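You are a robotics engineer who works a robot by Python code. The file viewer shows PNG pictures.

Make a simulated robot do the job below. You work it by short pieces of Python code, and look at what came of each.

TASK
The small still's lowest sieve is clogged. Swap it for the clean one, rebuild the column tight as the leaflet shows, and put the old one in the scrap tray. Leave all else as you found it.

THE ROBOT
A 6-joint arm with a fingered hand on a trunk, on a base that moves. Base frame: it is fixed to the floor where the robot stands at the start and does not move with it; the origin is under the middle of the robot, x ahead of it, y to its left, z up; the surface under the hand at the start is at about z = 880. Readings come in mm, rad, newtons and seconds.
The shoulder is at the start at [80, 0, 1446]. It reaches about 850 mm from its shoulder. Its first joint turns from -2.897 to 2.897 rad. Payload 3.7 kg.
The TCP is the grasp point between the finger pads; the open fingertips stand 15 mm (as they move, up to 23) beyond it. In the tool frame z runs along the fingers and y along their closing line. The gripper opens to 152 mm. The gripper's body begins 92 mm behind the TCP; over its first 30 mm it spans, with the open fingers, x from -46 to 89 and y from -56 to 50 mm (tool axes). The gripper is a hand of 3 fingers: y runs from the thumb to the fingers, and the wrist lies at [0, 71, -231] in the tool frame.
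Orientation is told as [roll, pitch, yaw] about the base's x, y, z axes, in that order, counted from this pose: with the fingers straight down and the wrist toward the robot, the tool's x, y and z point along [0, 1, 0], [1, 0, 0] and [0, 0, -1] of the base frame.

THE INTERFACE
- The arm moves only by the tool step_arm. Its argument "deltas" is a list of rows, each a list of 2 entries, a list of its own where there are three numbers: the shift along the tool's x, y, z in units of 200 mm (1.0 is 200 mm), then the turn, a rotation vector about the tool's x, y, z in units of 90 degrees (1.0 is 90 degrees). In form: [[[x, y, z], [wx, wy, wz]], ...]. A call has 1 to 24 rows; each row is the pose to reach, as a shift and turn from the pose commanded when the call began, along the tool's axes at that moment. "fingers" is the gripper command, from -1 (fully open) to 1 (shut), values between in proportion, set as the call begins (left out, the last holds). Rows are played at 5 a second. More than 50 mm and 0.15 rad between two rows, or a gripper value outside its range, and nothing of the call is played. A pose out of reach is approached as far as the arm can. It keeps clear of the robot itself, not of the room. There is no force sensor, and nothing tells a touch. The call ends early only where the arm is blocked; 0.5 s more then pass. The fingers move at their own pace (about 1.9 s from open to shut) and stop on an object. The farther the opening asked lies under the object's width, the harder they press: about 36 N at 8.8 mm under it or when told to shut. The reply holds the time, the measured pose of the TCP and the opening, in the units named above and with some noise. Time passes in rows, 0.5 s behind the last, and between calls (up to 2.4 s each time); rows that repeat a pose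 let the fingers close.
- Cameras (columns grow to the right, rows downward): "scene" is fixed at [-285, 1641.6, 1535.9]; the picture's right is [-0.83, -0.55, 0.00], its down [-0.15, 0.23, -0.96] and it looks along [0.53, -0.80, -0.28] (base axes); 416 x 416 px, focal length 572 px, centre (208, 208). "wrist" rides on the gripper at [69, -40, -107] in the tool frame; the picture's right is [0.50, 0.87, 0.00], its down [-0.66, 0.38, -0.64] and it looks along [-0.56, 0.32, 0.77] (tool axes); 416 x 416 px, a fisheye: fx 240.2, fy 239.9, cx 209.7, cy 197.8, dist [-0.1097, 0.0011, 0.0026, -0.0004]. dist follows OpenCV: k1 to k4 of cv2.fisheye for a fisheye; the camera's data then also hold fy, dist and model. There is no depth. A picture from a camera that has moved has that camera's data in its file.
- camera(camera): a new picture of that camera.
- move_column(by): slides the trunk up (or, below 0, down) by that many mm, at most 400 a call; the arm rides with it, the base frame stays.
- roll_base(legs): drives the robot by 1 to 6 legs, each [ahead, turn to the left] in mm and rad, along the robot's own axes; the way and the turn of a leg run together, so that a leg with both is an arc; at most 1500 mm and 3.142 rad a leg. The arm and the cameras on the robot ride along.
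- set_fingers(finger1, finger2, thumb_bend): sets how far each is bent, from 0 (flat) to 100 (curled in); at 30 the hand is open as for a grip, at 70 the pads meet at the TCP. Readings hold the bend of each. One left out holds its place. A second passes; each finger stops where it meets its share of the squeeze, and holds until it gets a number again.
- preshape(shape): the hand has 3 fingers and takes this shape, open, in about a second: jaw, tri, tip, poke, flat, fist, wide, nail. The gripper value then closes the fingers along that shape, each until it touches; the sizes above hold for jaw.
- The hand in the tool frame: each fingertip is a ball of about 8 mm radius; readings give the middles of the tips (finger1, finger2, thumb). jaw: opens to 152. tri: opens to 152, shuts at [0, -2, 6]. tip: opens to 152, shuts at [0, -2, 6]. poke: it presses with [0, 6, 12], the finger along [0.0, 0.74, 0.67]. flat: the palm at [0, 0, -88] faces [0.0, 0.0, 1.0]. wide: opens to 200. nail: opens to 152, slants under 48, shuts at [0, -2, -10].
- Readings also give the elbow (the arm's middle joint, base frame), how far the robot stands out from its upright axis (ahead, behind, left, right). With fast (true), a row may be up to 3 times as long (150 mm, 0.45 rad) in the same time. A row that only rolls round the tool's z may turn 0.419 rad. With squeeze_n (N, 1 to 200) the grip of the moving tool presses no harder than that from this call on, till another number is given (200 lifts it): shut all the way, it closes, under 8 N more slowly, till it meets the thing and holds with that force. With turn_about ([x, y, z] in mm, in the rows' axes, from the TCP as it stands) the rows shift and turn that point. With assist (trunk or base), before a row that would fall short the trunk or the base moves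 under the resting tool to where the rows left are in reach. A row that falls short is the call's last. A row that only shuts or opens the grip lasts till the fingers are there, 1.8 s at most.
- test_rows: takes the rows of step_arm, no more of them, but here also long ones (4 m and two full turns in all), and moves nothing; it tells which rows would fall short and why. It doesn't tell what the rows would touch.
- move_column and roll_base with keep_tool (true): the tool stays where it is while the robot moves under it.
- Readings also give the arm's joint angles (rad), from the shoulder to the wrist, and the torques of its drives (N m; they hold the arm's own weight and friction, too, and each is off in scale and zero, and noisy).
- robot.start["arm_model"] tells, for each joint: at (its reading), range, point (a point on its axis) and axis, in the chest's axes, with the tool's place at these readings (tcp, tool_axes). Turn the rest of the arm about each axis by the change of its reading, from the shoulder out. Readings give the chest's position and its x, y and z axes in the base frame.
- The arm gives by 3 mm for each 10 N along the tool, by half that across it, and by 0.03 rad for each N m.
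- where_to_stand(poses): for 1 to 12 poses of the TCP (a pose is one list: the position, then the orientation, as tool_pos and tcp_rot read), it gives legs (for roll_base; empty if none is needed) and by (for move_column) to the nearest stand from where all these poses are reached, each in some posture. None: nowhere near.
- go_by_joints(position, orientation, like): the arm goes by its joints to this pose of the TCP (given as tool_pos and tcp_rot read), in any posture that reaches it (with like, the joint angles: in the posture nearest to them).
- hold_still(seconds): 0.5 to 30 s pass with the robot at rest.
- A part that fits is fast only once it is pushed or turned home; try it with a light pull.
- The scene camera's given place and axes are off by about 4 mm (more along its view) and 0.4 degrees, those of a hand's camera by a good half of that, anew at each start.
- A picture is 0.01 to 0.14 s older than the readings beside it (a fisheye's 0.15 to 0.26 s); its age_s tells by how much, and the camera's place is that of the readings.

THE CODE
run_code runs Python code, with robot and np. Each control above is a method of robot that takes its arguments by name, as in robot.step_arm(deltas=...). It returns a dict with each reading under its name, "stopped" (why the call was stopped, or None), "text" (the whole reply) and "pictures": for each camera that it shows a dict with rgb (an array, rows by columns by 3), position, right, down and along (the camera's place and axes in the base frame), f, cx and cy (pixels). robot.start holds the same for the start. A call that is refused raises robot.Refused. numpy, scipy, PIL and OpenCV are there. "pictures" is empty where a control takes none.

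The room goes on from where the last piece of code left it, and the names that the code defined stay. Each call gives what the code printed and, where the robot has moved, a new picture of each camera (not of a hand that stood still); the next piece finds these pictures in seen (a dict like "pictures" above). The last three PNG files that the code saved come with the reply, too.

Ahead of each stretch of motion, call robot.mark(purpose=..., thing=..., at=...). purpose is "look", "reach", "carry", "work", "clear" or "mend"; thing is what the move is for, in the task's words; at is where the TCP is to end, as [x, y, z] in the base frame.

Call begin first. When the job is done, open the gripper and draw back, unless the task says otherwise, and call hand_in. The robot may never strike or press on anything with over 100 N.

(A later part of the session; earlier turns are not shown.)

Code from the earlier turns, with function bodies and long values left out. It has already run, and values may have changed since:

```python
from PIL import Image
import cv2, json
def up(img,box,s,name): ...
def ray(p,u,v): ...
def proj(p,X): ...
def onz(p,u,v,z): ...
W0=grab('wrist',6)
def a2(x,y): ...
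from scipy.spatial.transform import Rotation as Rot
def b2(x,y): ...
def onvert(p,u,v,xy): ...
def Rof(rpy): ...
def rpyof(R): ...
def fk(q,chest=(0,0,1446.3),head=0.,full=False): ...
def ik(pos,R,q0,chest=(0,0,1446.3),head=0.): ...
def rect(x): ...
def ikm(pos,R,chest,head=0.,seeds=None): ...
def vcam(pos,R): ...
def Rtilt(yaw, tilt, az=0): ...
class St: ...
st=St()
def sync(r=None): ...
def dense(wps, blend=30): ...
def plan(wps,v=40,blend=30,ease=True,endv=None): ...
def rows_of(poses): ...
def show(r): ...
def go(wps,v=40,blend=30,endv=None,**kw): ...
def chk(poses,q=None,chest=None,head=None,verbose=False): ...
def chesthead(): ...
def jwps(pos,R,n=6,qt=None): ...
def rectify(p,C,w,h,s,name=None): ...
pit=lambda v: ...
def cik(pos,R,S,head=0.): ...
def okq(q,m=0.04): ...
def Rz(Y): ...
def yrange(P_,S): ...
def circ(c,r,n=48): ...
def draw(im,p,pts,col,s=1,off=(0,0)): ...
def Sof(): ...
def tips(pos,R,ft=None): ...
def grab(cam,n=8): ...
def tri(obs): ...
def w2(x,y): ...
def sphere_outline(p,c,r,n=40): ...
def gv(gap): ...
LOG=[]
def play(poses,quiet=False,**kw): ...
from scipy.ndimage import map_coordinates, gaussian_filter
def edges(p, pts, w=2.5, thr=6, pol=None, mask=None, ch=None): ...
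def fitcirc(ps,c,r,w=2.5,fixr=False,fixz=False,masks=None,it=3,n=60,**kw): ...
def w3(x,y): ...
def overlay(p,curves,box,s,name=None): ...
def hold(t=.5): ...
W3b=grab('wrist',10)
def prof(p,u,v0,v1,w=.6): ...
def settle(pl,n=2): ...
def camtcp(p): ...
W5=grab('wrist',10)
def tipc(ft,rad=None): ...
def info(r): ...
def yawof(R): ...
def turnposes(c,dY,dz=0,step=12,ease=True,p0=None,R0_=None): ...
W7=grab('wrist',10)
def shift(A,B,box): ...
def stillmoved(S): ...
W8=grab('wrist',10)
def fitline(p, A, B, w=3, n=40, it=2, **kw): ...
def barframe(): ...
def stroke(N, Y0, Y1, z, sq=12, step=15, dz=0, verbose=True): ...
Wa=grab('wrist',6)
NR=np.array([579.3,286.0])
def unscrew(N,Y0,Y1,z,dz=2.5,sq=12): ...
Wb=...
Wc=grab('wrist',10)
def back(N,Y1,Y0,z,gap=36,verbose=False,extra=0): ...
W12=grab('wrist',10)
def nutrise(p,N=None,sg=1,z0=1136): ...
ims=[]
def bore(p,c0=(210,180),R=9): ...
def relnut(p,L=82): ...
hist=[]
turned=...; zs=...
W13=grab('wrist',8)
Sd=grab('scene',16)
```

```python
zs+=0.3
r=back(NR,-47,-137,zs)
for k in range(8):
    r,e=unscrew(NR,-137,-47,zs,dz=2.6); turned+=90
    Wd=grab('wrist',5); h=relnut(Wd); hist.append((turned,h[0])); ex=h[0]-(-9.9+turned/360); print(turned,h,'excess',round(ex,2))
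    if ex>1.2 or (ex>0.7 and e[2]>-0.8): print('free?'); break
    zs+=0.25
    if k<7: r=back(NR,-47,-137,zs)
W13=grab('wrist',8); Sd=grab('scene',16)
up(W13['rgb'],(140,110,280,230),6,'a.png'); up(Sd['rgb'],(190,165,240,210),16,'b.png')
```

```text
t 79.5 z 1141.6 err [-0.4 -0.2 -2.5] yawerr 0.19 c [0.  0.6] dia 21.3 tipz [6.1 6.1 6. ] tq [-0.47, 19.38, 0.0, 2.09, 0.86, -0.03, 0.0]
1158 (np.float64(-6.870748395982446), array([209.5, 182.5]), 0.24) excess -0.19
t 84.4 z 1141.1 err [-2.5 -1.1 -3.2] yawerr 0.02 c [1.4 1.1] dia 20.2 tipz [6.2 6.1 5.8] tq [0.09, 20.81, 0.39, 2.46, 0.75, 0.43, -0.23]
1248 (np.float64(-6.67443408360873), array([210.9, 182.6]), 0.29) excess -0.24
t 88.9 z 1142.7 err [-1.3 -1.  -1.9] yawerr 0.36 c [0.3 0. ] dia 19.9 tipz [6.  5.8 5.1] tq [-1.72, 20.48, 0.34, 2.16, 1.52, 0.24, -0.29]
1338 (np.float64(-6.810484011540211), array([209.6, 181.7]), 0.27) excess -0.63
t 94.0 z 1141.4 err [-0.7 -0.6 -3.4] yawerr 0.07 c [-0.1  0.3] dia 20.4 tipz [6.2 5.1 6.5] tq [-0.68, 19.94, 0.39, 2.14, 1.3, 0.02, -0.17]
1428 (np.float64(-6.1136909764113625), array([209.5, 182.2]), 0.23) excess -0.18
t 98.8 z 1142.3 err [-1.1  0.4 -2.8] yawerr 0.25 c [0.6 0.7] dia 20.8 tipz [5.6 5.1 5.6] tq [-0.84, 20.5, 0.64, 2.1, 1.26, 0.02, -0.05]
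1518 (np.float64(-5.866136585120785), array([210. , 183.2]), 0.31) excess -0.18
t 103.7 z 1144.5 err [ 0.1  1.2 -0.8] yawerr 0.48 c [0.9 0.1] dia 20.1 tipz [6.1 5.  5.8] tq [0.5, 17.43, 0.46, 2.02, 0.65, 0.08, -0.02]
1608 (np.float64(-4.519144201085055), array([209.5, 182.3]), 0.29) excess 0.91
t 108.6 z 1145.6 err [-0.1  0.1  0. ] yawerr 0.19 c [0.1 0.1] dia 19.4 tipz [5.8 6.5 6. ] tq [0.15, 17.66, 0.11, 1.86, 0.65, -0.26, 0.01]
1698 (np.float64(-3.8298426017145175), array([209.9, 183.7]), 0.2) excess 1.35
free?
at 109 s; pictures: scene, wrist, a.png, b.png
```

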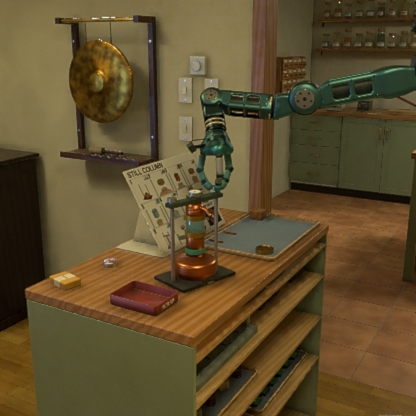

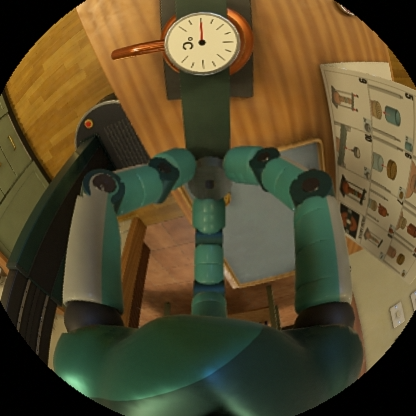

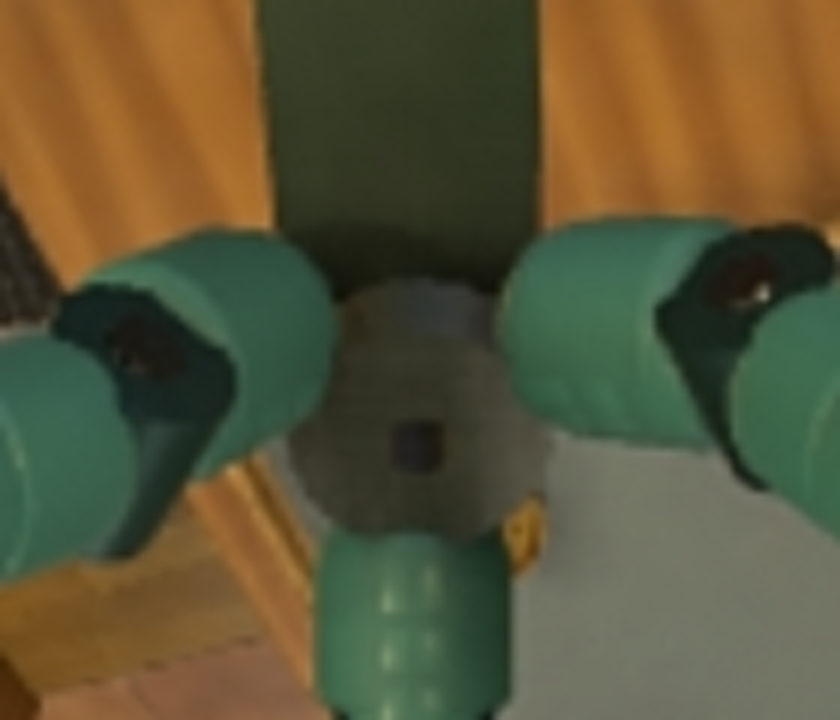

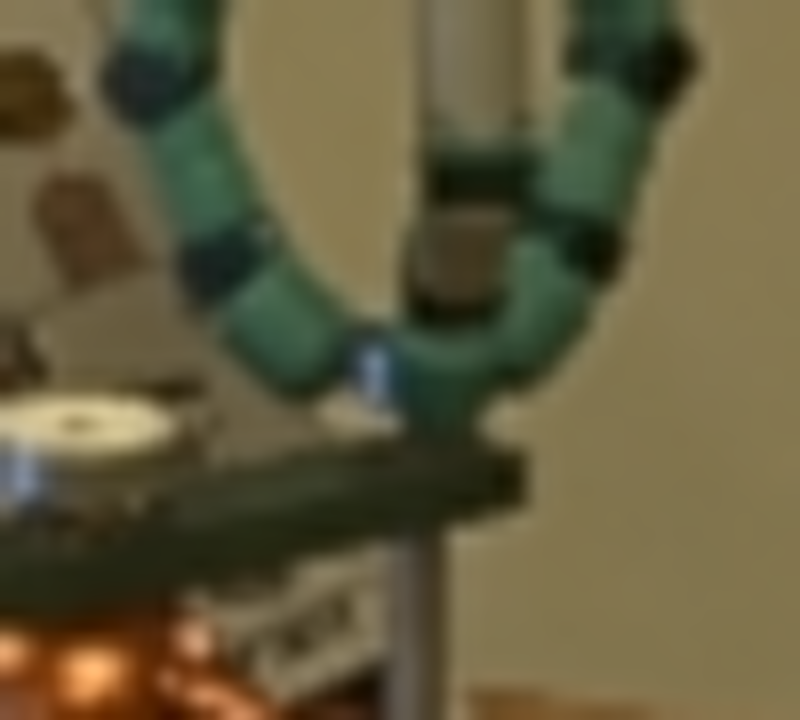

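```python
def topview(p,x0,x1,y0,y1,z,s=2,name=None,grid=50):
    C=np.array([[x0,y1,z],[x0,y0,z],[x1,y0,z],[x1,y1,z]],float)  # up = +x, left = +y
    im=rectify(p,C,y1-y0,x1-x0,s)
    if grid:
        for x in range(int(np.ceil(x0/grid))*grid,int(x1),grid):
            v=int((x1-x)*s); cv2.line(im,(0,v),(8,v),(255,255,255),1); cv2.putText(im,str(x),(10,v+4),0,.4,(255,255,255),1)
            for y in range(int(np.ceil(y0/grid))*grid,int(y1),grid): cv2.circle(im,(int((y1-y)*s),v),1,(255,255,255),-1)
        for y in range(int(np.ceil(y0/grid))*grid,int(y1),grid):
            u=int((y1-y)*s); cv2.putText(im,str(y),(u-10,12),0,.4,(255,255,255),1)
    if name: Image.fromarray(im).save(name)
    return im
topview(W7,420,820,-320,320,882,2,'a.png')
for z in (890,894,898):
    print(z,fitcirc([W0],onz(W0,248,73,z),27,fixz=True,w=5),fitcirc([W7],(528,70,z),27,fixz=True,w=4),fitcirc([W3b],(528,70,z),27,fixz=True,w=4))
c=fitcirc([W0],onz(W0,248,73,894),27,fixz=True,w=5)[0]
overlay(W0,[circ(c[:3],c[3]),circ(c[:3]-[0,0,14],c[3])],(180,15,320,140),7,'b.png')
```

```text
890 (array([529.107,  70.348, 890.   ,  29.03 ]), 0.19, 45) (array([523.903,  68.79 , 890.   ,  29.795]), 0.2, 54) (array([525.827,  73.658, 890.   ,  32.333]), 0.38, 57)
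894 (array([528.879,  70.713, 894.   ,  28.628]), 0.2, 45) (array([525.329,  71.448, 894.   ,  29.442]), 0.2, 54) (array([526.005,  74.542, 894.   ,  30.898]), 0.29, 48)
898 (array([528.21 ,  70.396, 898.   ,  28.179]), 0.13, 37) (array([526.764,  74.049, 898.   ,  29.103]), 0.18, 54) (array([526.373,  75.395, 898.   ,  29.508]), 0.17, 52)
at 109 s; pictures: a.png, b.png
```

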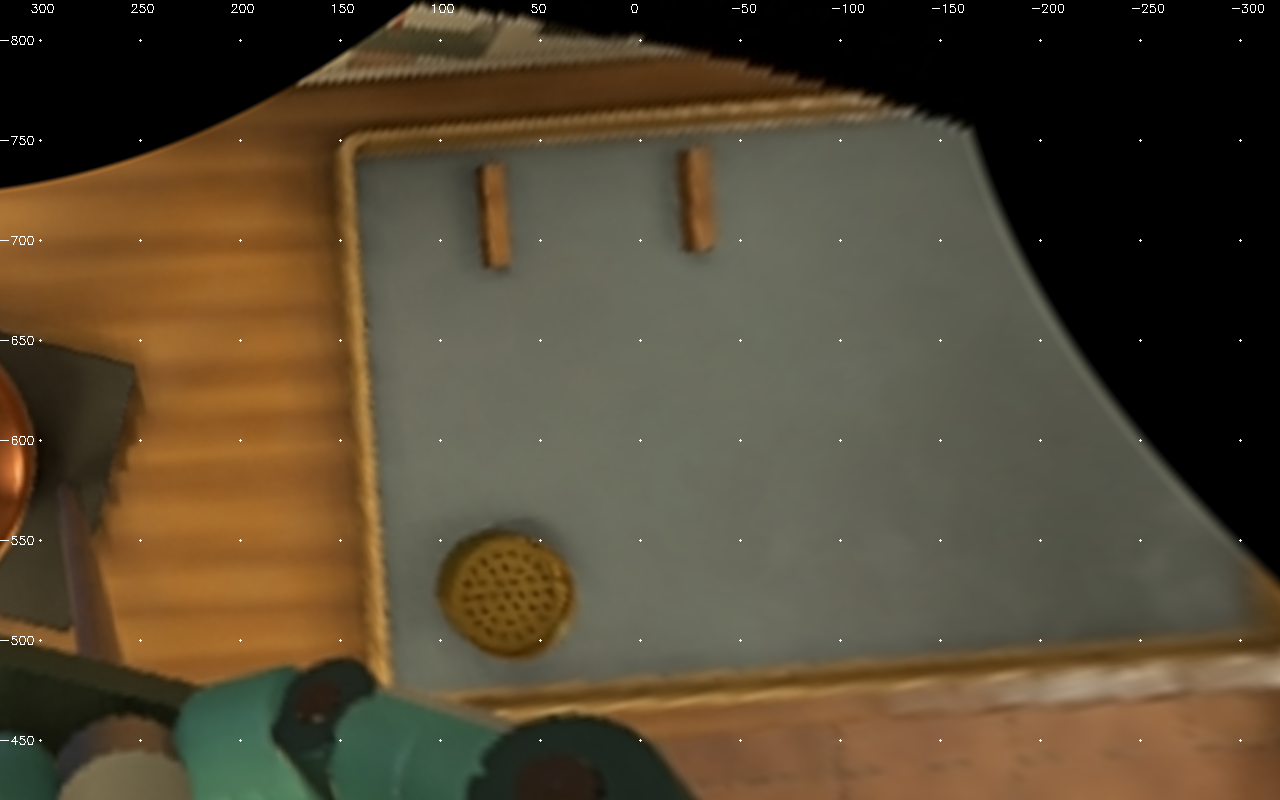

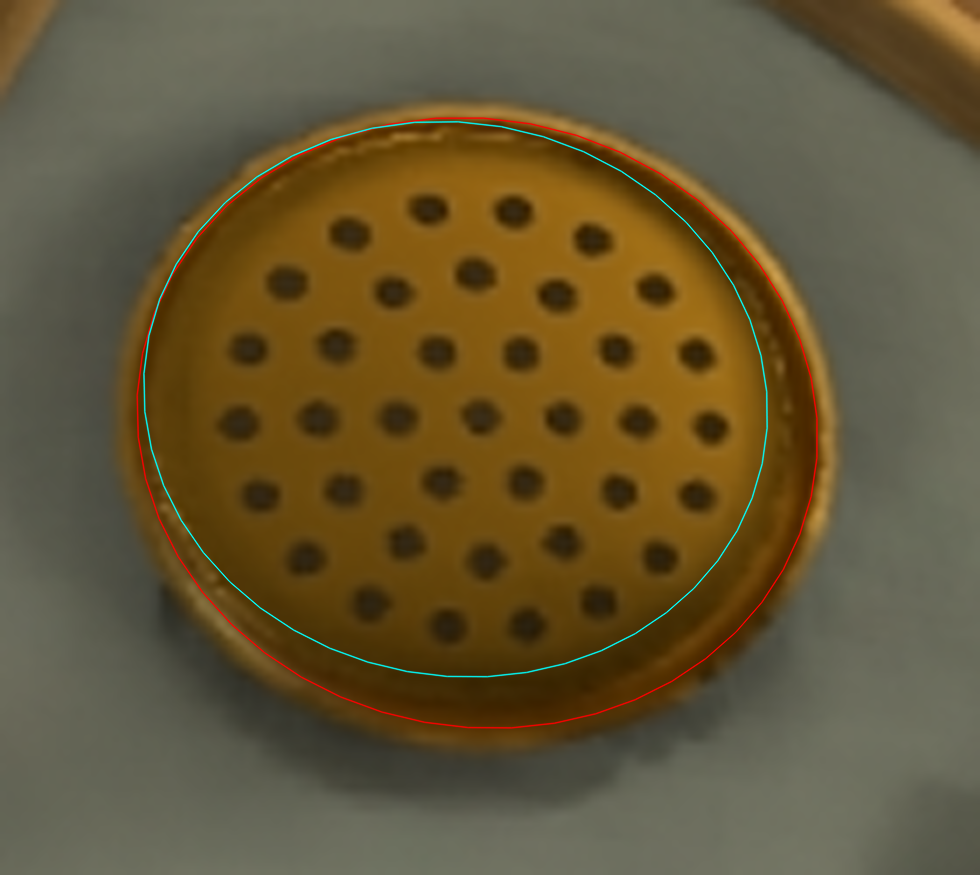

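```python
NUT1=np.array([520.,-25.])
wps=[((*NR,1165),Rz(-47)),((560,200,1150),Rz(-80)),((525,20,980),Rz(-108)),((*NUT1,935),Rz(-112)),((*NUT1,903),Rz(-112))]
pl=[(np.r_[NR,1149.5],Rz(-47)),(np.r_[NR,1156],Rz(-47))]
sv=(st.pos,st.R); st.pos,st.R=pl[-1]; pl+=plan(wps,v=44,blend=40,endv=(15,8)); st.pos,st.R=sv
chk(pl); tr=robot.test_rows(deltas=rows_of(pl[:24]))['text']; print(len(pl),tr)
if 'would fall short' not in tr:
    robot.mark(purpose='carry',thing='near nut',at=[*NUT1,896])
    r=play(settle(pl,1)); info(r)
    Wn=grab('wrist',8); Sn=grab('scene',16)
    up(Wn['rgb'],(110,60,310,260),5,'a.png'); up(Sn['rgb'],(240,200,310,265),14,'b.png')
```

```text
worst 0.0 margin 0.02 dq 0.22 end q [ 0.21  0.39  0.    1.16  0.69 -1.45  1.69]
18 every row is in reach
fingertips at the last pose, as now bent (base frame): [[531.0, -39.0, 897.0], [501.0, -27.0, 897.0], [526.0, -8.0, 897.0]]
t 112.8 pos [517.5, -26.2, 903.3] rot [   0.2   -0.1 -111.8] gap 20.1 bend [65.0, 65.0, 65.0] stopped None
   q [0.216, 0.384, 0.0, 1.166, 0.691, -1.449, 1.682] err [-2.5 -1.2  0.3] [-0.17 -0.12  0.22] chest [-0.2, -0.2, 1475.9]
   tips [[15.3, 9.2, 5.8], [-15.3, 8.7, 6.5], [0.4, -17.6, 6.0]] centre [0.1 0.1] dia 19.4 world [517.6 -26.3 897.3] tq [0.92, 10.9, 0.45, 1.83, 0.53, 0.08, 0.19]
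at 113 s; pictures: scene, wrist, a.png, b.png
```

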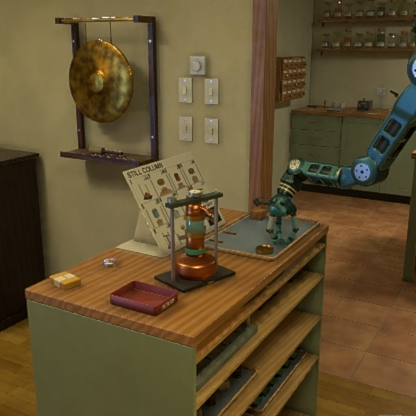

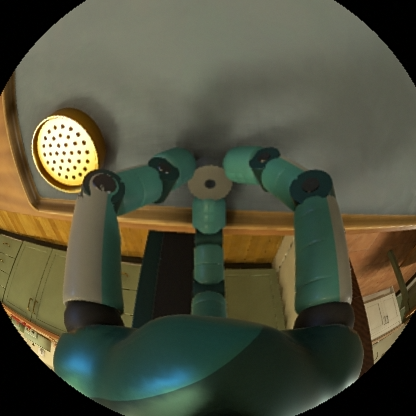

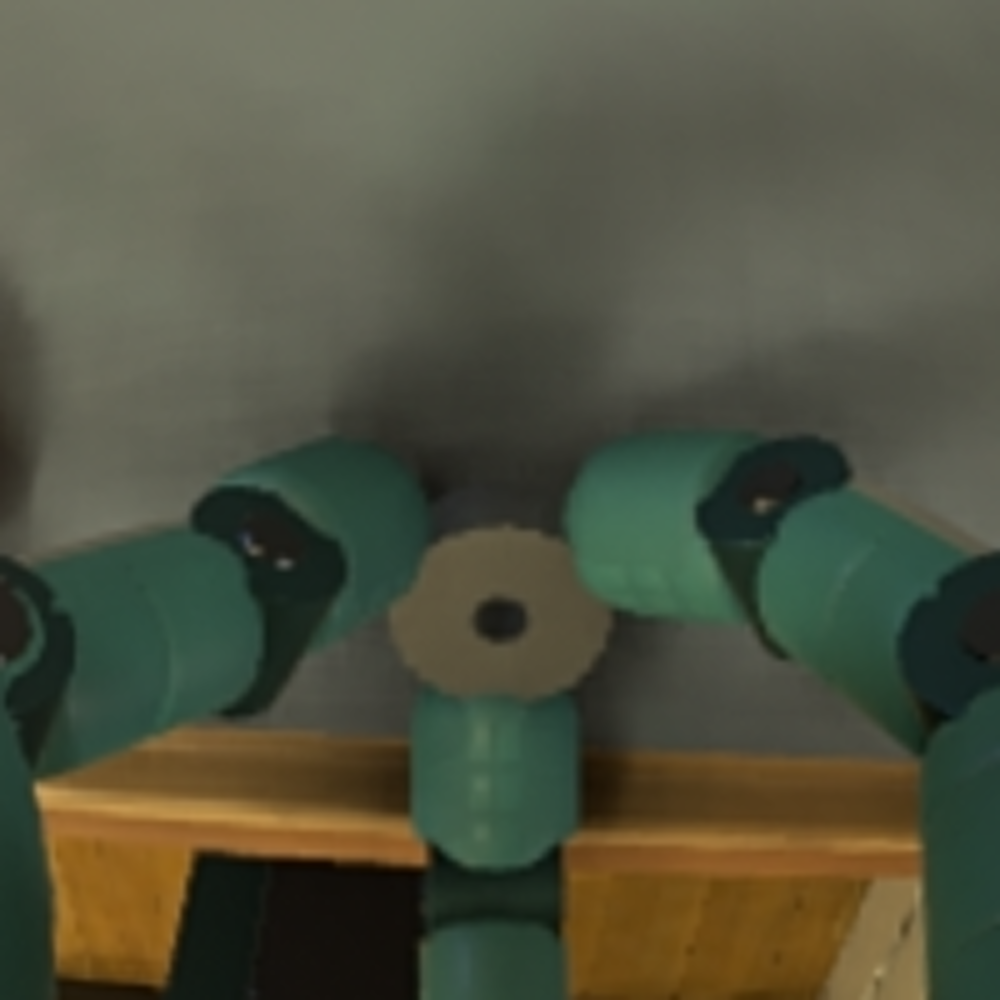

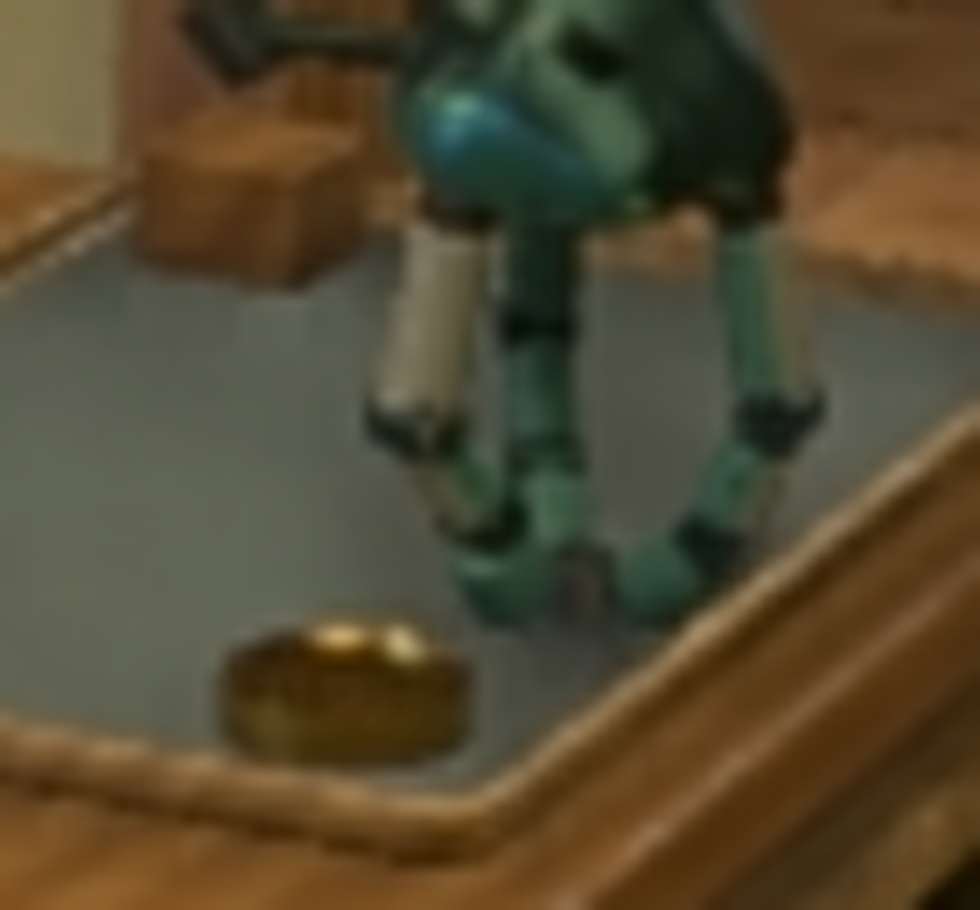

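```python
r=play([(np.r_[NUT1,z],Rz(-112)) for z in (900,897,895,894.3)]); info(r)
Wn2=grab('wrist',8); print(bore(Wn),bore(Wn2))
```

```text
t 114.1 pos [519.7, -25.2, 899.1] rot [   0.5    0.  -111.9] gap 21.5 bend [65.0, 65.0, 64.0] stopped None
   q [0.216, 0.393, 0.0, 1.138, 0.695, -1.428, 1.669] err [-0.3 -0.2  4.8] [-0.19 -0.48  0.1 ] chest [-2.4, 0.9, 1477.7]
   tips [[15.3, 9.2, 5.8], [-15.7, 8.9, 5.0], [0.4, -17.6, 6.0]] centre [-0.1  0.2] dia 19.7 world [519.6 -25.4 893.1] tq [0.73, 6.92, 0.45, 0.09, -0.17, 0.39, -0.1]
(np.float64(209.55748748446234), np.float64(183.50338956706696)) (np.float64(209.52095227693528), np.float64(184.8404574822856))
at 114 s; pictures: scene, wrist
```

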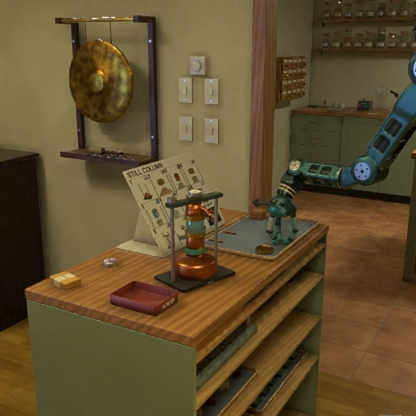

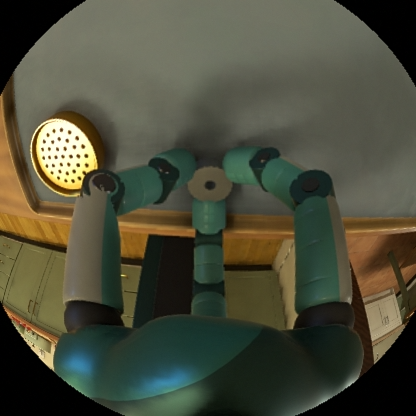

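```python
robot.mark(purpose='clear',thing='near nut',at=[*NUT1,925])
r=play([(np.r_[NUT1,899.5],Rz(-112))]*2+[(np.r_[NUT1,903],Rz(-112)),(np.r_[NUT1,913],Rz(-112)),(np.r_[NUT1,925],Rz(-112))],fingers=gv(46))
Wn3=grab('wrist',6)
HB=np.radians(40); LB=110; SB=(LB+80)*np.array([np.cos(HB),np.sin(HB)]); NL=np.array([618.5,445.0])
Zb=Rot.from_euler('z',-HB).as_matrix()
pre=Zb@(np.r_[NL,1178]-np.r_[SB,0])+[80,0,0]; Rpre=Zb@Rz(-126); print(pre,yawof(Rpre))
pl=plan([((560,-32,1020),Rz(-128)),(pre,Rpre)],v=45,blend=60); chk(pl)
tr=robot.test_rows(deltas=rows_of(pl))['text']; print(len(pl),tr)
up(Wn3['rgb'],(110,60,310,260),4,'a.png')
if 'would fall short' not in tr:
    robot.mark(purpose='reach',thing='far nut',at=[*NL,1178])
    r=play(pl)
    r=robot.roll_base(legs=[[0,float(HB)],[LB,0]]); st.r=r; print(r['text']); sync()
```

```text
t 115.5 pos [519.7, -23.6, 925.0] rot [   0.2   -0.1 -111.8] gap 47.3 bend [58.0, 58.0, 57.0] stopped None
   q [0.215, 0.377, 0.0, 1.262, 0.686, -1.515, 1.74] err [-0.3  1.4  0. ] [-0.19 -0.17  0.22] chest [-1.5, -1.7, 1477.2]
[ 649.839  -56.674 1178.   ] -166.0
worst 0.0 margin 0.16 dq 0.17 end q [ 0.14  0.85  0.    1.38  0.25 -1.56  2.84]
9 every row is in reach
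fingertips at the last pose, as now bent (base frame): [[640.0, -86.0, 1172.0], [627.0, -34.0, 1172.0], [679.0, -49.0, 1172.0]]
t 117.8 pos [649.2, -54.5, 1179.4] rot [   0.     0.1 -165.8] gap 47.3 bend [58.0, 58.0, 57.0] stopped None
   q [0.147, 0.841, 0.0, 1.395, 0.25, -1.574, 2.834] err [-0.6  2.2  1.4] [ 0.01 -0.06  0.19] chest [-1.2, -1.6, 1477.2]
t: 121.5
tool_pos: [620.4, 441.5, 1179.2]
tcp_rot: [-0.001, 0.002, -2.203]
finger_gap: 47.3
shape: jaw
bend: [58.0, 58.0, 57.0]
fingertips: [[26.5, 16.4, 6.2], [-27.1, 16.1, 6.0], [-0.3, -31.0, 6.2]]
joint angles: [0.148, 0.841, 0.0, 1.396, 0.25, -1.576, 2.836]
joint torques: [0.81, 15.88, -0.26, 1.72, 0.07, 0.48, 0.0]
elbow: [386.4, 266.4, 1271.6]
trunk travel left (down, up): [-838.0, 2.0]
robot x, y, heading: [86.2, 70.9, 0.693]
stands out: [727.0, 268.0, 304.0, 304.0]
chest position: [85.5, 70.3, 1476.5]
chest axes: [[0.7688, 0.6395, 0.0004], [-0.6395, 0.7688, 0.0001], [-0.0002, -0.0003, 1.0]]
at 121 s; pictures: scene, wrist, a.png
```

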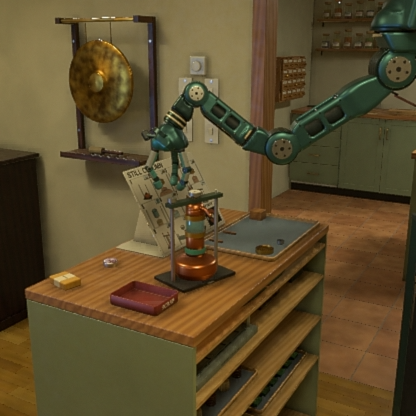

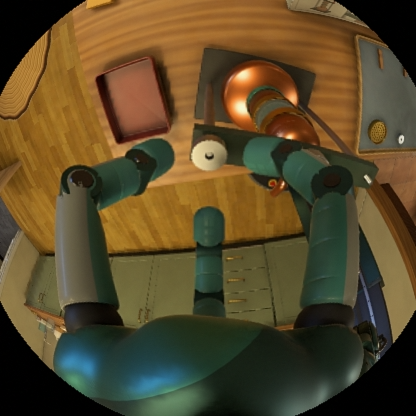

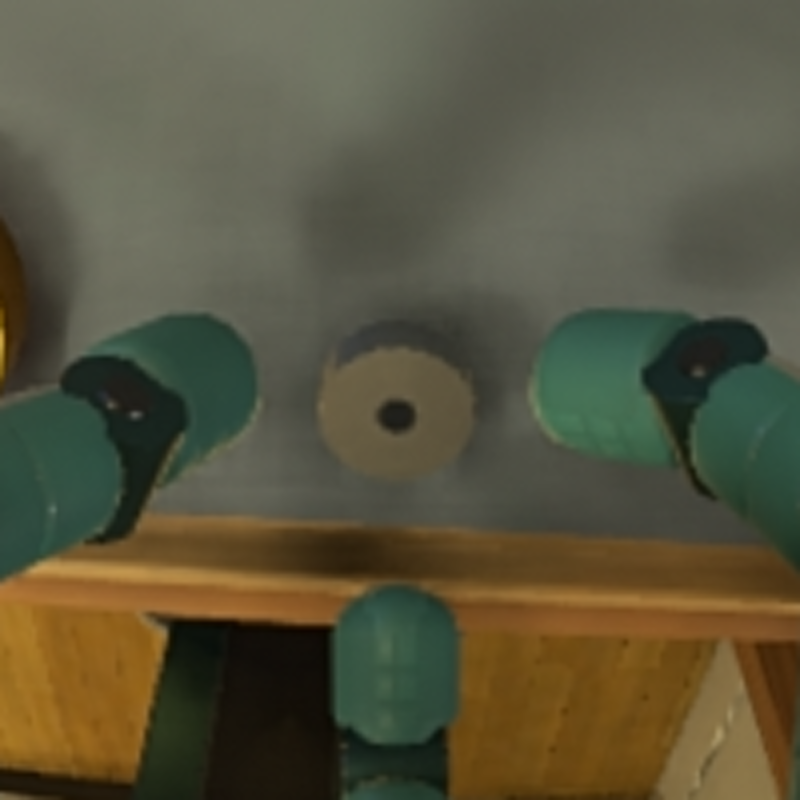

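```python
WL=grab('wrist',10); c=fitcirc([WL],onz(WL,209,155,1136),12.5,fixz=True,w=4); print(c,camtcp(WL)[0],fitcirc([WL],c[0][:3],12.55,fixr=True))
S,hd=Sof(); NL=c[0][:2]+[0.7,-0.3]; print(S,yrange((*NL,1140),S),yrange((*NL,1146),S))
print('nut on mat',fitcirc([Wn3],onz(Wn3,209,163,896.5),12.5,fixz=True,w=4),fitcirc([Wn3],onz(Wn3,209,163,896.5),12.55,fixr=True,w=4))
st.pos=st.pos-np.array([-1.2,.9,1.0]); st.R=Rz(-126.25)
YL0,YL1=-133,-41
r=play(settle(plan([((*NL,1160),Rz(-130)),((*NL,1141),Rz(YL0))],v=14),1),fingers=gv(38))
WL2=grab('wrist',10); c=fitcirc([WL2],(*NL,1136),12.5,fixz=True,w=4); print(c,camtcp(WL2)[0],bore(WL2))
up(WL2['rgb'],(120,70,300,220),6,'a.png')
```

```text
(array([ 614.283,  443.589, 1136.   ,   12.875]), 0.19, 60) [ 621.074  441.995 1179.436] (array([ 616.471,  443.342, 1139.844,   12.55 ]), 0.19, 60)
[ 147.004  121.46  1476.5  ] (-133, -35, 100) (-133, -35, 100)
nut on mat (array([514.621, -24.613, 896.5  ,  12.936]), 0.17, 52) (array([517.086, -24.266, 900.513,  12.55 ]), 0.18, 52)
t 122.9 pos [613.2, 443.6, 1141.0] rot [  -0.2    0.  -132.8] gap 37.0 bend [60.0, 60.0, 60.0] stopped None
   q [0.12, 0.764, 0.0, 1.395, 0.162, -1.478, 2.936] err [-1.8  0.3  0. ] [0.12 0.13 0.19] chest [85.5, 70.4, 1476.5]
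(array([ 617.217,  445.753, 1136.   ,   12.717]), 0.14, 60) [ 613.858  444.467 1141.638] (np.float64(206.44703449136713), np.float64(174.67075040833203))
at 123 s; pictures: scene, wrist, a.png
```

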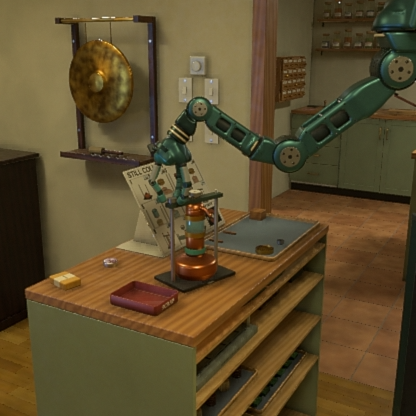

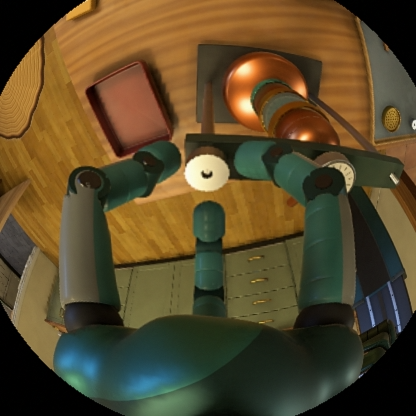

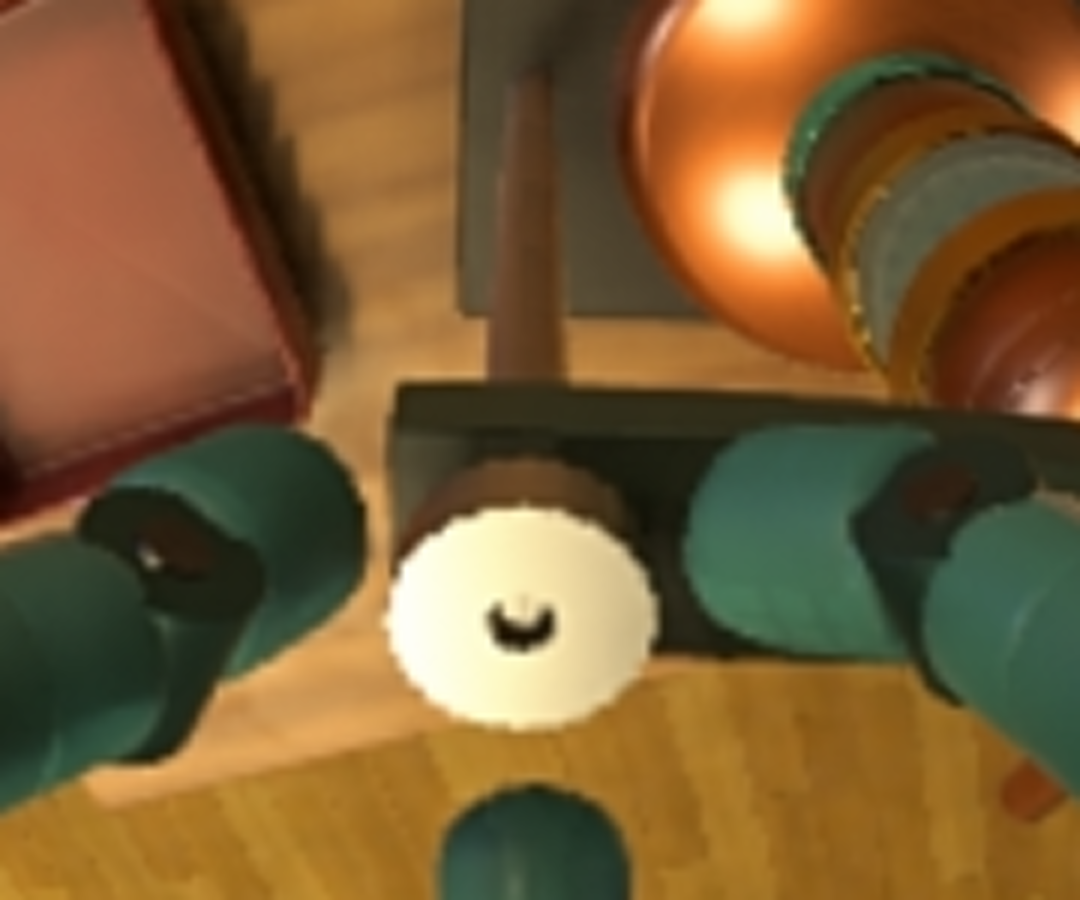

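```python
NL=np.array([618.4,445.6]); YL0,YL1=-133,-37
chk(turnposes(NL,YL1-YL0,p0=np.r_[NL,1139],R0_=Rz(YL0)))
robot.mark(purpose='work',thing='far nut',at=[*NL,1139])
def unscrew(N,Y0,Y1,z,dz=2.5,sq=12,pre=0):
    p=np.r_[N,z]; pl=[(p,Rz(Y0))]*(1+pre)+turnposes(N,Y1-Y0,step=16,dz=dz,p0=p,R0_=Rz(Y0))
    r=play(pl,quiet=True,fingers=1,squeeze_n=sq); e=np.array(r['tool_pos'])-st.pos; c,rad=tipc(r['fingertips'])
    print('t',r['t'],'z',r['tool_pos'][2],'err',e.round(1),'yawerr',round(np.degrees(r['tcp_rot'][2])-Y1,2),'c',c.round(1),'dia',round(2*rad,1),'tq',r['joint torques'])
    return r,e
turnedL=0; zs=1139.3
r,e=unscrew(NL,YL0,YL1,zs,dz=0.3,sq=25,pre=2); turnedL+=96
We=grab('wrist',5); stillmoved(grab('scene',12))
r=back(NL,YL1,YL0,zs+.25)
r,e=unscrew(NL,YL0,YL1,zs+.25,dz=0.3); turnedL+=96; zs+=.5
Wf=grab('wrist',5); print(bore(We),bore(Wf))
```

```text
worst 0.4 margin 0.13 dq 0.29 end q [ 0.2   1.29  0.    0.24  0.64 -1.81  1.2 ]
t 125.3 z 1139.0 err [-2.6 -0.3 -0.6] yawerr 0.16 c [2. 2.] dia 19.0 tq [-2.15, 19.71, 0.48, 2.66, 1.64, 1.08, -0.55]
still shift px: baseL [ 0.05 -0.03] baseR [-0.02 -0.02] baseF [-0.01 -0.02]
t 130.8 z 1140.9 err [-0.9 -1.   1.1] yawerr 0.16 c [1.1 1.1] dia 19.6 tq [-3.73, 18.83, 0.54, 1.23, 1.92, 0.29, -0.49]
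(np.float64(214.20343368944143), np.float64(181.37350027727615)) (np.float64(211.49835102771345), np.float64(180.05301451095397))
at 131 s; pictures: scene, wrist
```

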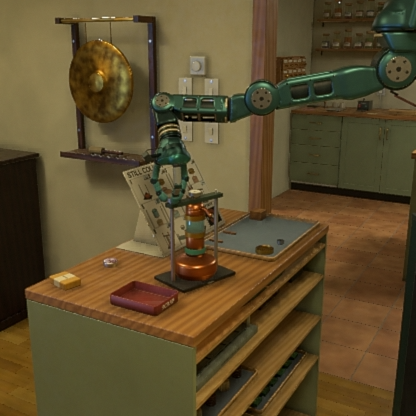

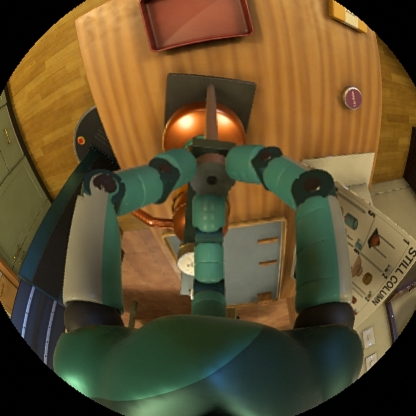

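```python
print(r['joint angles'],r['chest position'])
def rollrows(N,Y0,Y1,z0,z1,step,off0=(0,0),off1=(0,0)):
    n=max(1,int(np.ceil(abs(Y1-Y0)/step+1))); w=np.ones(n); w[0]=w[-1]=.5; f=np.cumsum(w)/w.sum()
    return [(np.r_[np.array(N)+np.array(off0)*(1-x)+np.array(off1)*x,z0+(z1-z0)*x],Rz(Y0+(Y1-Y0)*x)) for x in f]
def turn(N,Y0,Y1,z0,z1,sq=12,off=(0,0),step=16,pre=0):
    pl=[(np.r_[np.array(N)+off,z0],Rz(Y0))]*(1+pre)+rollrows(N,Y0,Y1,z0,z1,step,off0=off)
    r=play(pl,quiet=True,fingers=1,squeeze_n=sq); e=np.array(r['tool_pos'])-st.pos; c,rad=tipc(r['fingertips'])
    print('t',r['t'],'z',r['tool_pos'][2],'err',e.round(1),'yawerr',round(np.degrees(r['tcp_rot'][2])-Y1,2),'c',c.round(1),'dia',round(2*rad,1),'tq',r['joint torques'],'q4',r['joint angles'][3])
    return r,e
def ret(N,Y1,Y0,z,gap=35,off=(0,0),extra=0):
    p=np.r_[N,z]; pl=[(p,st.R.copy())]*(1 if np.linalg.norm(p-st.pos)<.6 else 2)+rollrows(N,Y1,Y0,z,z,23,off1=off)
    return play(settle(pl,extra),quiet=True,fingers=gv(gap))
OFF=np.array([1.2,0.4]); Yp=YL1; YL1=-42
for k in range(13):
    r=ret(NL,Yp,YL0,zs,off=OFF); Yp=YL1
    r,e=turn(NL,YL0,YL1,zs,zs+.25,off=OFF); turnedL+=91; zs+=.25
    if r['stopped']: break
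print(turnedL,zs); Wf=grab('wrist',5); Sd=grab('scene',16); stillmoved(Sd); up(Sd['rgb'],(150,165,210,220),14,'b.png')
```

```text
[0.206, 1.251, 0.0, 0.33, 0.658, -1.857, 1.234] [86.8, 69.3, 1476.6]
t 136.4 z 1141.4 err [-1.8 -0.4  1.4] yawerr 0.06 c [1.8 1.6] dia 21.1 tq [-1.37, 18.4, 0.96, 1.4, 1.21, 0.48, -0.41] q4 0.532
t 141.6 z 1140.3 err [-1.9 -0.3  0. ] yawerr 0.23 c [1.8 2.3] dia 20.0 tq [-1.21, 19.2, 0.39, 1.92, 1.25, 0.54, -0.39] q4 0.515
t 146.9 z 1140.6 err [-2.5 -2.2  0. ] yawerr 0.23 c [1.8 2.2] dia 20.2 tq [-2.34, 18.05, 0.24, 1.96, 1.48, 0.69, -0.43] q4 0.52
t 152.2 z 1141.1 err [-1.4 -1.8  0.3] yawerr 0.06 c [1.5 1.3] dia 20.5 tq [-2.28, 17.92, 0.82, 1.38, 1.43, 0.53, -0.28] q4 0.541
t 157.4 z 1141.9 err [-2.3 -1.9  0.9] yawerr 0.23 c [3.  0.8] dia 20.4 tq [-1.64, 19.18, -0.06, 2.45, 1.5, 0.88, -0.49] q4 0.518
t 162.5 z 1141.5 err [-3.3  0.1  0.2] yawerr 0.4 c [2.8 3.2] dia 21.5 tq [-0.43, 18.67, 0.1, 1.43, 0.92, 0.51, -0.28] q4 0.51
t 167.7 z 1141.0 err [-3.4 -0.4 -0.5] yawerr 0.4 c [2.2 3.2] dia 21.0 tq [1.31, 20.04, 0.01, 2.32, 0.73, 1.41, -0.68] q4 0.517
t 173.1 z 1141.8 err [-3.4 -0.7  0. ] yawerr 0.23 c [2.1 3.6] dia 20.7 tq [-0.23, 20.55, 0.32, 2.46, 1.18, 1.35, -0.68] q4 0.52
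t 178.7 z 1142.8 err [-2.8 -1.   0.8] yawerr 0.23 c [0.8 3.4] dia 20.9 tq [-1.22, 18.05, 0.12, 2.2, 1.17, 0.7, -0.35] q4 0.506
t 183.8 z 1142.5 err [-2.7 -1.6  0.2] yawerr 0.35 c [3.4 2.8] dia 20.2 tq [-1.05, 19.65, 0.37, 2.35, 1.16, 1.63, -0.88] q4 0.517
t 189.0 z 1141.8 err [-2.8 -1.6 -0.8] yawerr 0.35 c [3.  2.5] dia 20.8 tq [-0.49, 20.01, 0.23, 2.29, 1.16, 1.53, -0.71] q4 0.536
t 194.1 z 1142.9 err [-3.1 -1.5  0.1] yawerr 0.06 c [4.  3.6] dia 19.8 tq [1.05, 19.83, 0.42, 2.55, 0.88, 1.66, -0.77] q4 0.552
t 199.5 z 1143.0 err [-3.3 -0.7 -0. ] yawerr 0.06 c [2.6 2.6] dia 21.1 tq [-0.58, 20.22, 0.32, 2.41, 1.21, 1.41, -0.63] q4 0.545
1375 1143.05
still shift px: baseL [ 0.02 -0.  ] baseR [-0.03 -0.02] baseF [-0.05 -0.01]
at 199 s; pictures: scene, wrist, b.png
```

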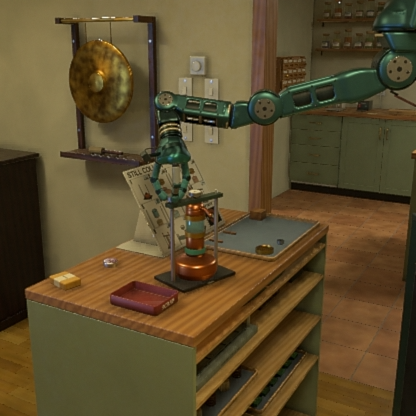

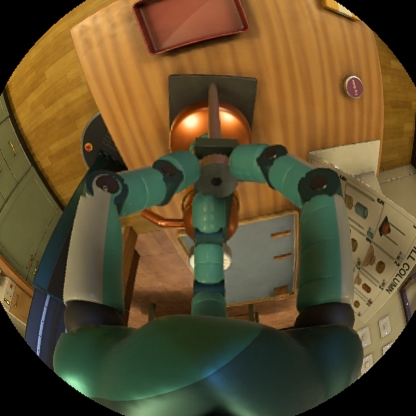

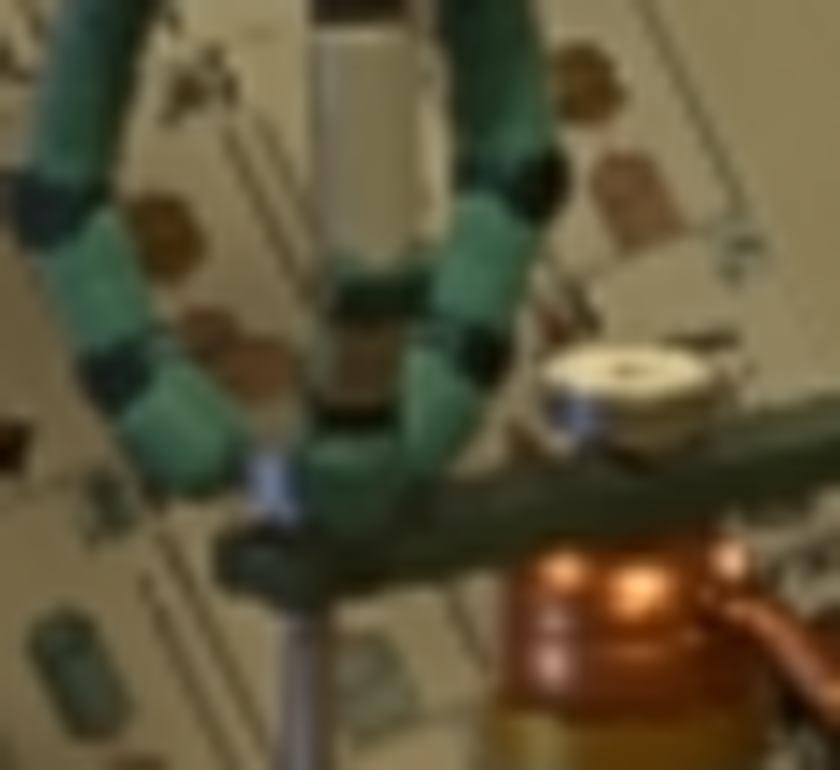

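```python
for p,R,rr,_ in LOG[-27:]:
    if rr['finger_gap']>30: print(p.round(1),(np.array(rr['tool_pos'])-p).round(1),round(np.degrees(rr['tcp_rot'][2])-yawof(R),2),np.degrees(rr['tcp_rot'][:2]).round(2),rr['chest position'],rr['joint angles'][6],rr['bend'])
    else:
        c,rad=tipc(rr['fingertips']); print('      world',(np.array(rr['tool_pos'])+Rof(rr['tcp_rot'])@np.r_[c,6]).round(1),rr['bend'])
print(bore(Wf,(214,181)))
```

```text
world [ 619.   444.8 1134.9] [64.0, 66.0, 65.0]
[ 619.6  446.  1139.8] [-0.9  1.3  1.5] -0.16 [ 0.   -0.11] [85.9, 70.4, 1478.0] 2.936 [61.0, 61.0, 60.0]
      world [ 619.   445.4 1135.4] [64.0, 65.0, 65.0]
[ 619.6  446.  1140. ] [-0.9  3.1  2. ] 0.02 [-0.34  0.34] [85.6, 71.5, 1477.7] 2.934 [61.0, 61.0, 61.0]
      world [ 619.3  445.1 1134.3] [64.0, 65.0, 65.0]
[ 619.6  446.  1140.3] [-1.1  1.   1.3] -0.04 [0.   0.06] [85.4, 71.1, 1477.7] 2.936 [60.0, 61.0, 61.0]
      world [ 618.7  443.3 1134.6] [64.0, 66.0, 65.0]
[ 619.6  446.  1140.6] [-0.9  1.2  2. ] -0.16 [0.11 0.29] [85.3, 71.8, 1477.4] 2.937 [61.0, 61.0, 61.0]
      world [ 618.9  444.1 1135.1] [64.0, 65.0, 65.0]
[ 619.6  446.  1140.8] [-0.9  1.6  1.1] -0.1 [-0.46  0.06] [85.2, 72.6, 1476.9] 2.937 [60.0, 60.0, 60.0]
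      world [ 618.7  445.4 1135.9] [64.0, 66.0, 65.0]
[ 619.6  446.  1141. ] [0.7 2.1 1.8] -0.27 [-0.29  0.  ] [85.5, 70.0, 1477.4] 2.937 [60.0, 61.0, 61.0]
      world [ 619.4  445.7 1135.5] [63.0, 65.0, 66.0]
[ 619.6  446.  1141.3] [-0.1  3.   1.1] -0.27 [-0.11  0.29] [85.0, 73.4, 1477.2] 2.939 [61.0, 61.0, 61.0]
      world [ 618.9  444.7 1135. ] [63.0, 66.0, 66.0]
[ 619.6  446.  1141.6] [-0.6  1.6  1. ] 0.02 [-0.23  0.17] [84.1, 70.6, 1477.2] 2.934 [61.0, 61.0, 61.0]
      world [ 619.   444.1 1135.8] [63.0, 66.0, 66.0]
[ 619.6  446.  1141.8] [-1.5  2.2  0.7] 0.02 [-0.11  0.06] [85.7, 70.3, 1477.3] 2.934 [61.0, 61.0, 61.0]
      world [ 618.7  442.9 1136.8] [64.0, 65.0, 65.0]
[ 619.6  446.  1142. ] [-1.3  1.2  1.4] -0.16 [-0.06  0.06] [85.4, 70.9, 1476.5] 2.937 [61.0, 61.0, 60.0]
      world [ 620.   444.6 1136.5] [63.0, 66.0, 65.0]
[ 619.6  446.  1142.3] [-0.9  2.5  1. ] -0.1 [-0.4   0.23] [85.7, 71.2, 1477.0] 2.939 [61.0, 61.0, 60.0]
      world [ 619.5  444.6 1135.8] [63.0, 66.0, 65.0]
[ 619.6  446.  1142.6] [-2.2  3.3  1.7] -0.04 [-0.11  0.34] [86.7, 71.3, 1477.0] 2.937 [61.0, 60.0, 60.0]
      world [ 620.7  444.7 1136.9] [63.0, 66.0, 66.0]
[ 619.6  446.  1142.8] [0.1 1.4 1.7] -0.04 [0.11 0.17] [85.0, 72.5, 1476.5] 2.937 [61.0, 61.0, 61.0]
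      world [ 618.8  445.1 1137. ] [63.0, 66.0, 65.0]
(np.float64(216.2948302288594), np.float64(181.22863041004754))
at 199 s; pictures: none, as the robot has not moved
```

```python
st.pos=st.pos+np.array([-1.0,1.6,1.2]); NL=np.array([619.2,444.6]); zs=1142.8
for k in range(4):
    r=ret(NL,YL1,YL0,zs); print(np.array(r['tool_pos'])-st.pos)
    r,e=turn(NL,YL0,YL1,zs,zs+3.0); turnedL+=91; print(turnedL)
    if turnedL>1500 and e[2]>-1.0 and r['joint torques'][1]<18.4: print('free?'); break
    if turnedL>1640: break
    zs+=.25
Wf=grab('wrist',5); Sd=grab('scene',16); print(bore(Wf)); up(Sd['rgb'],(150,165,210,220),14,'b.png')
```

```text
[-0.8  0.6 -1.4]
t 204.0 z 1143.3 err [ 0.7 -0.7 -2.5] yawerr 0.23 c [-0.2  0.2] dia 19.9 tq [-0.95, 20.74, -0.36, 2.35, 1.17, -0.33, 0.0] q4 0.522
1466
[-0.2   0.7  -0.25]
t 208.6 z 1145.9 err [ 0.5 -0.7 -0.1] yawerr 0.46 c [ 0.6 -0.2] dia 20.6 tq [1.03, 17.53, 0.87, 1.65, 0.63, -0.12, 0.14] q4 0.529
1557
free?
(np.float64(208.60589026332713), np.float64(183.17937576837912))
at 209 s; pictures: scene, wrist, b.png
```

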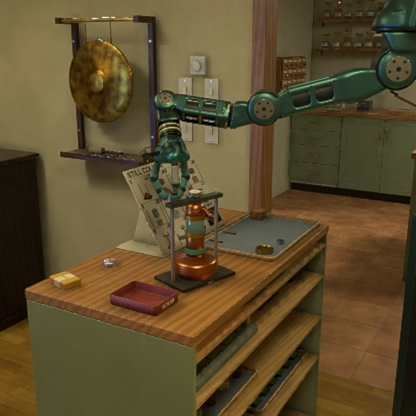

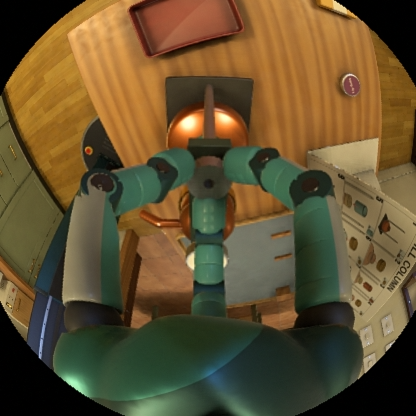

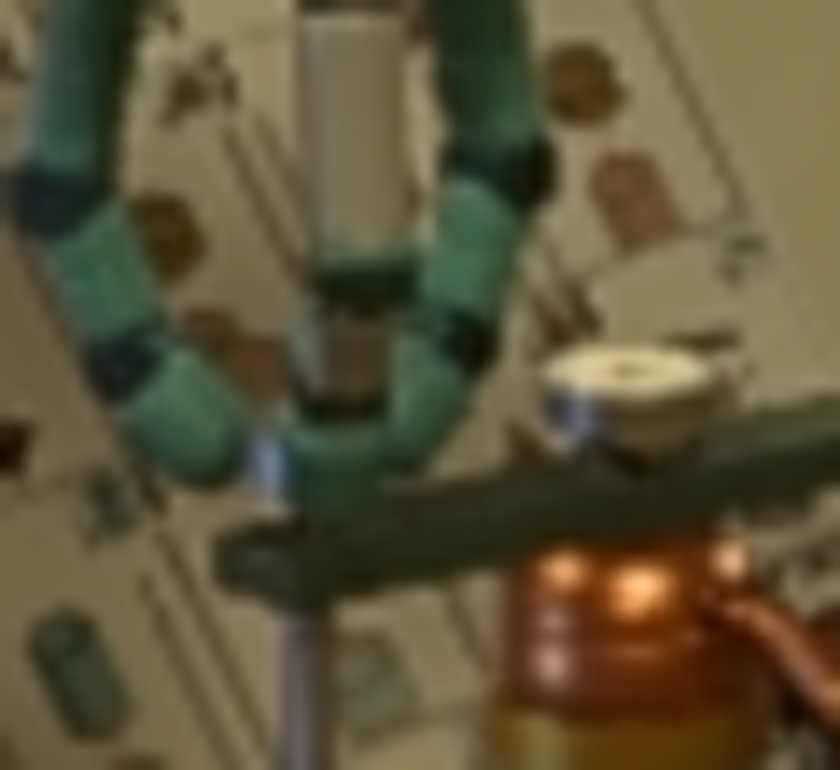

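```python
def chain(first,wps,**kw):
    sv=(st.pos,st.R); st.pos,st.R=np.array(first[-1][0],float),first[-1][1]; pl=first+plan(wps,**kw); st.pos,st.R=sv; return pl
def test(pl):
    q=chk(pl)
    ok=True
    for i in range(0,len(pl),23):
        rows=rows_of(pl[i:i+23])
        if i: rows=rows_of([pl[i//2]])+rows
        tr=robot.test_rows(deltas=rows)['text']
        if 'would fall short' in tr: ok=False; print(tr)
    print(len(pl),'rows ok' if ok else 'NOT OK'); return ok
NUT2=np.array([528.,-90.])
pl=chain([(np.r_[NL,1150],Rz(-42)),(np.r_[NL,1157],Rz(-42))],[((*NL,1168),Rz(-44)),((612,370,1185),Rz(-90)),((590,230,1160),Rz(-112)),((540,-40,985),Rz(-125)),((*NUT2,935),Rz(-130)),((*NUT2,899.3),Rz(-130))],v=45,blend=40,endv=(8,5))
if test(pl):
    robot.mark(purpose='carry',thing='far nut',at=[*NUT2,900])
    r=play(pl); info(r); Wn=grab('wrist',8); print(bore(Wn))
```

```text
worst 0.0 margin 0.04 dq 0.16 end q [ 1.36  0.41  0.    1.11  0.7  -1.51  1.56]
25 rows ok
t 214.6 pos [526.8, -89.3, 899.7] rot [   0.5    0.3 -129.7] gap 23.0 bend [65.0, 66.0, 64.0] stopped None
   q [1.365, 0.408, 0.0, 1.114, 0.703, -1.515, 1.552] err [-1.2  0.7  0.4] [-0.07 -0.54  0.28] chest [85.1, 70.9, 1478.1]
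   tips [[15.8, 9.2, 5.8], [-15.0, 8.8, 4.6], [0.8, -18.6, 5.2]] centre [ 0.5 -0.5] dia 20.2 world [527.6 -89.3 893.7] tq [-0.01, 8.92, 0.36, 0.4, 0.19, -0.03, 0.15]
(np.float64(208.69586759090703), np.float64(184.2874420120106))
at 215 s; pictures: scene, wrist
```

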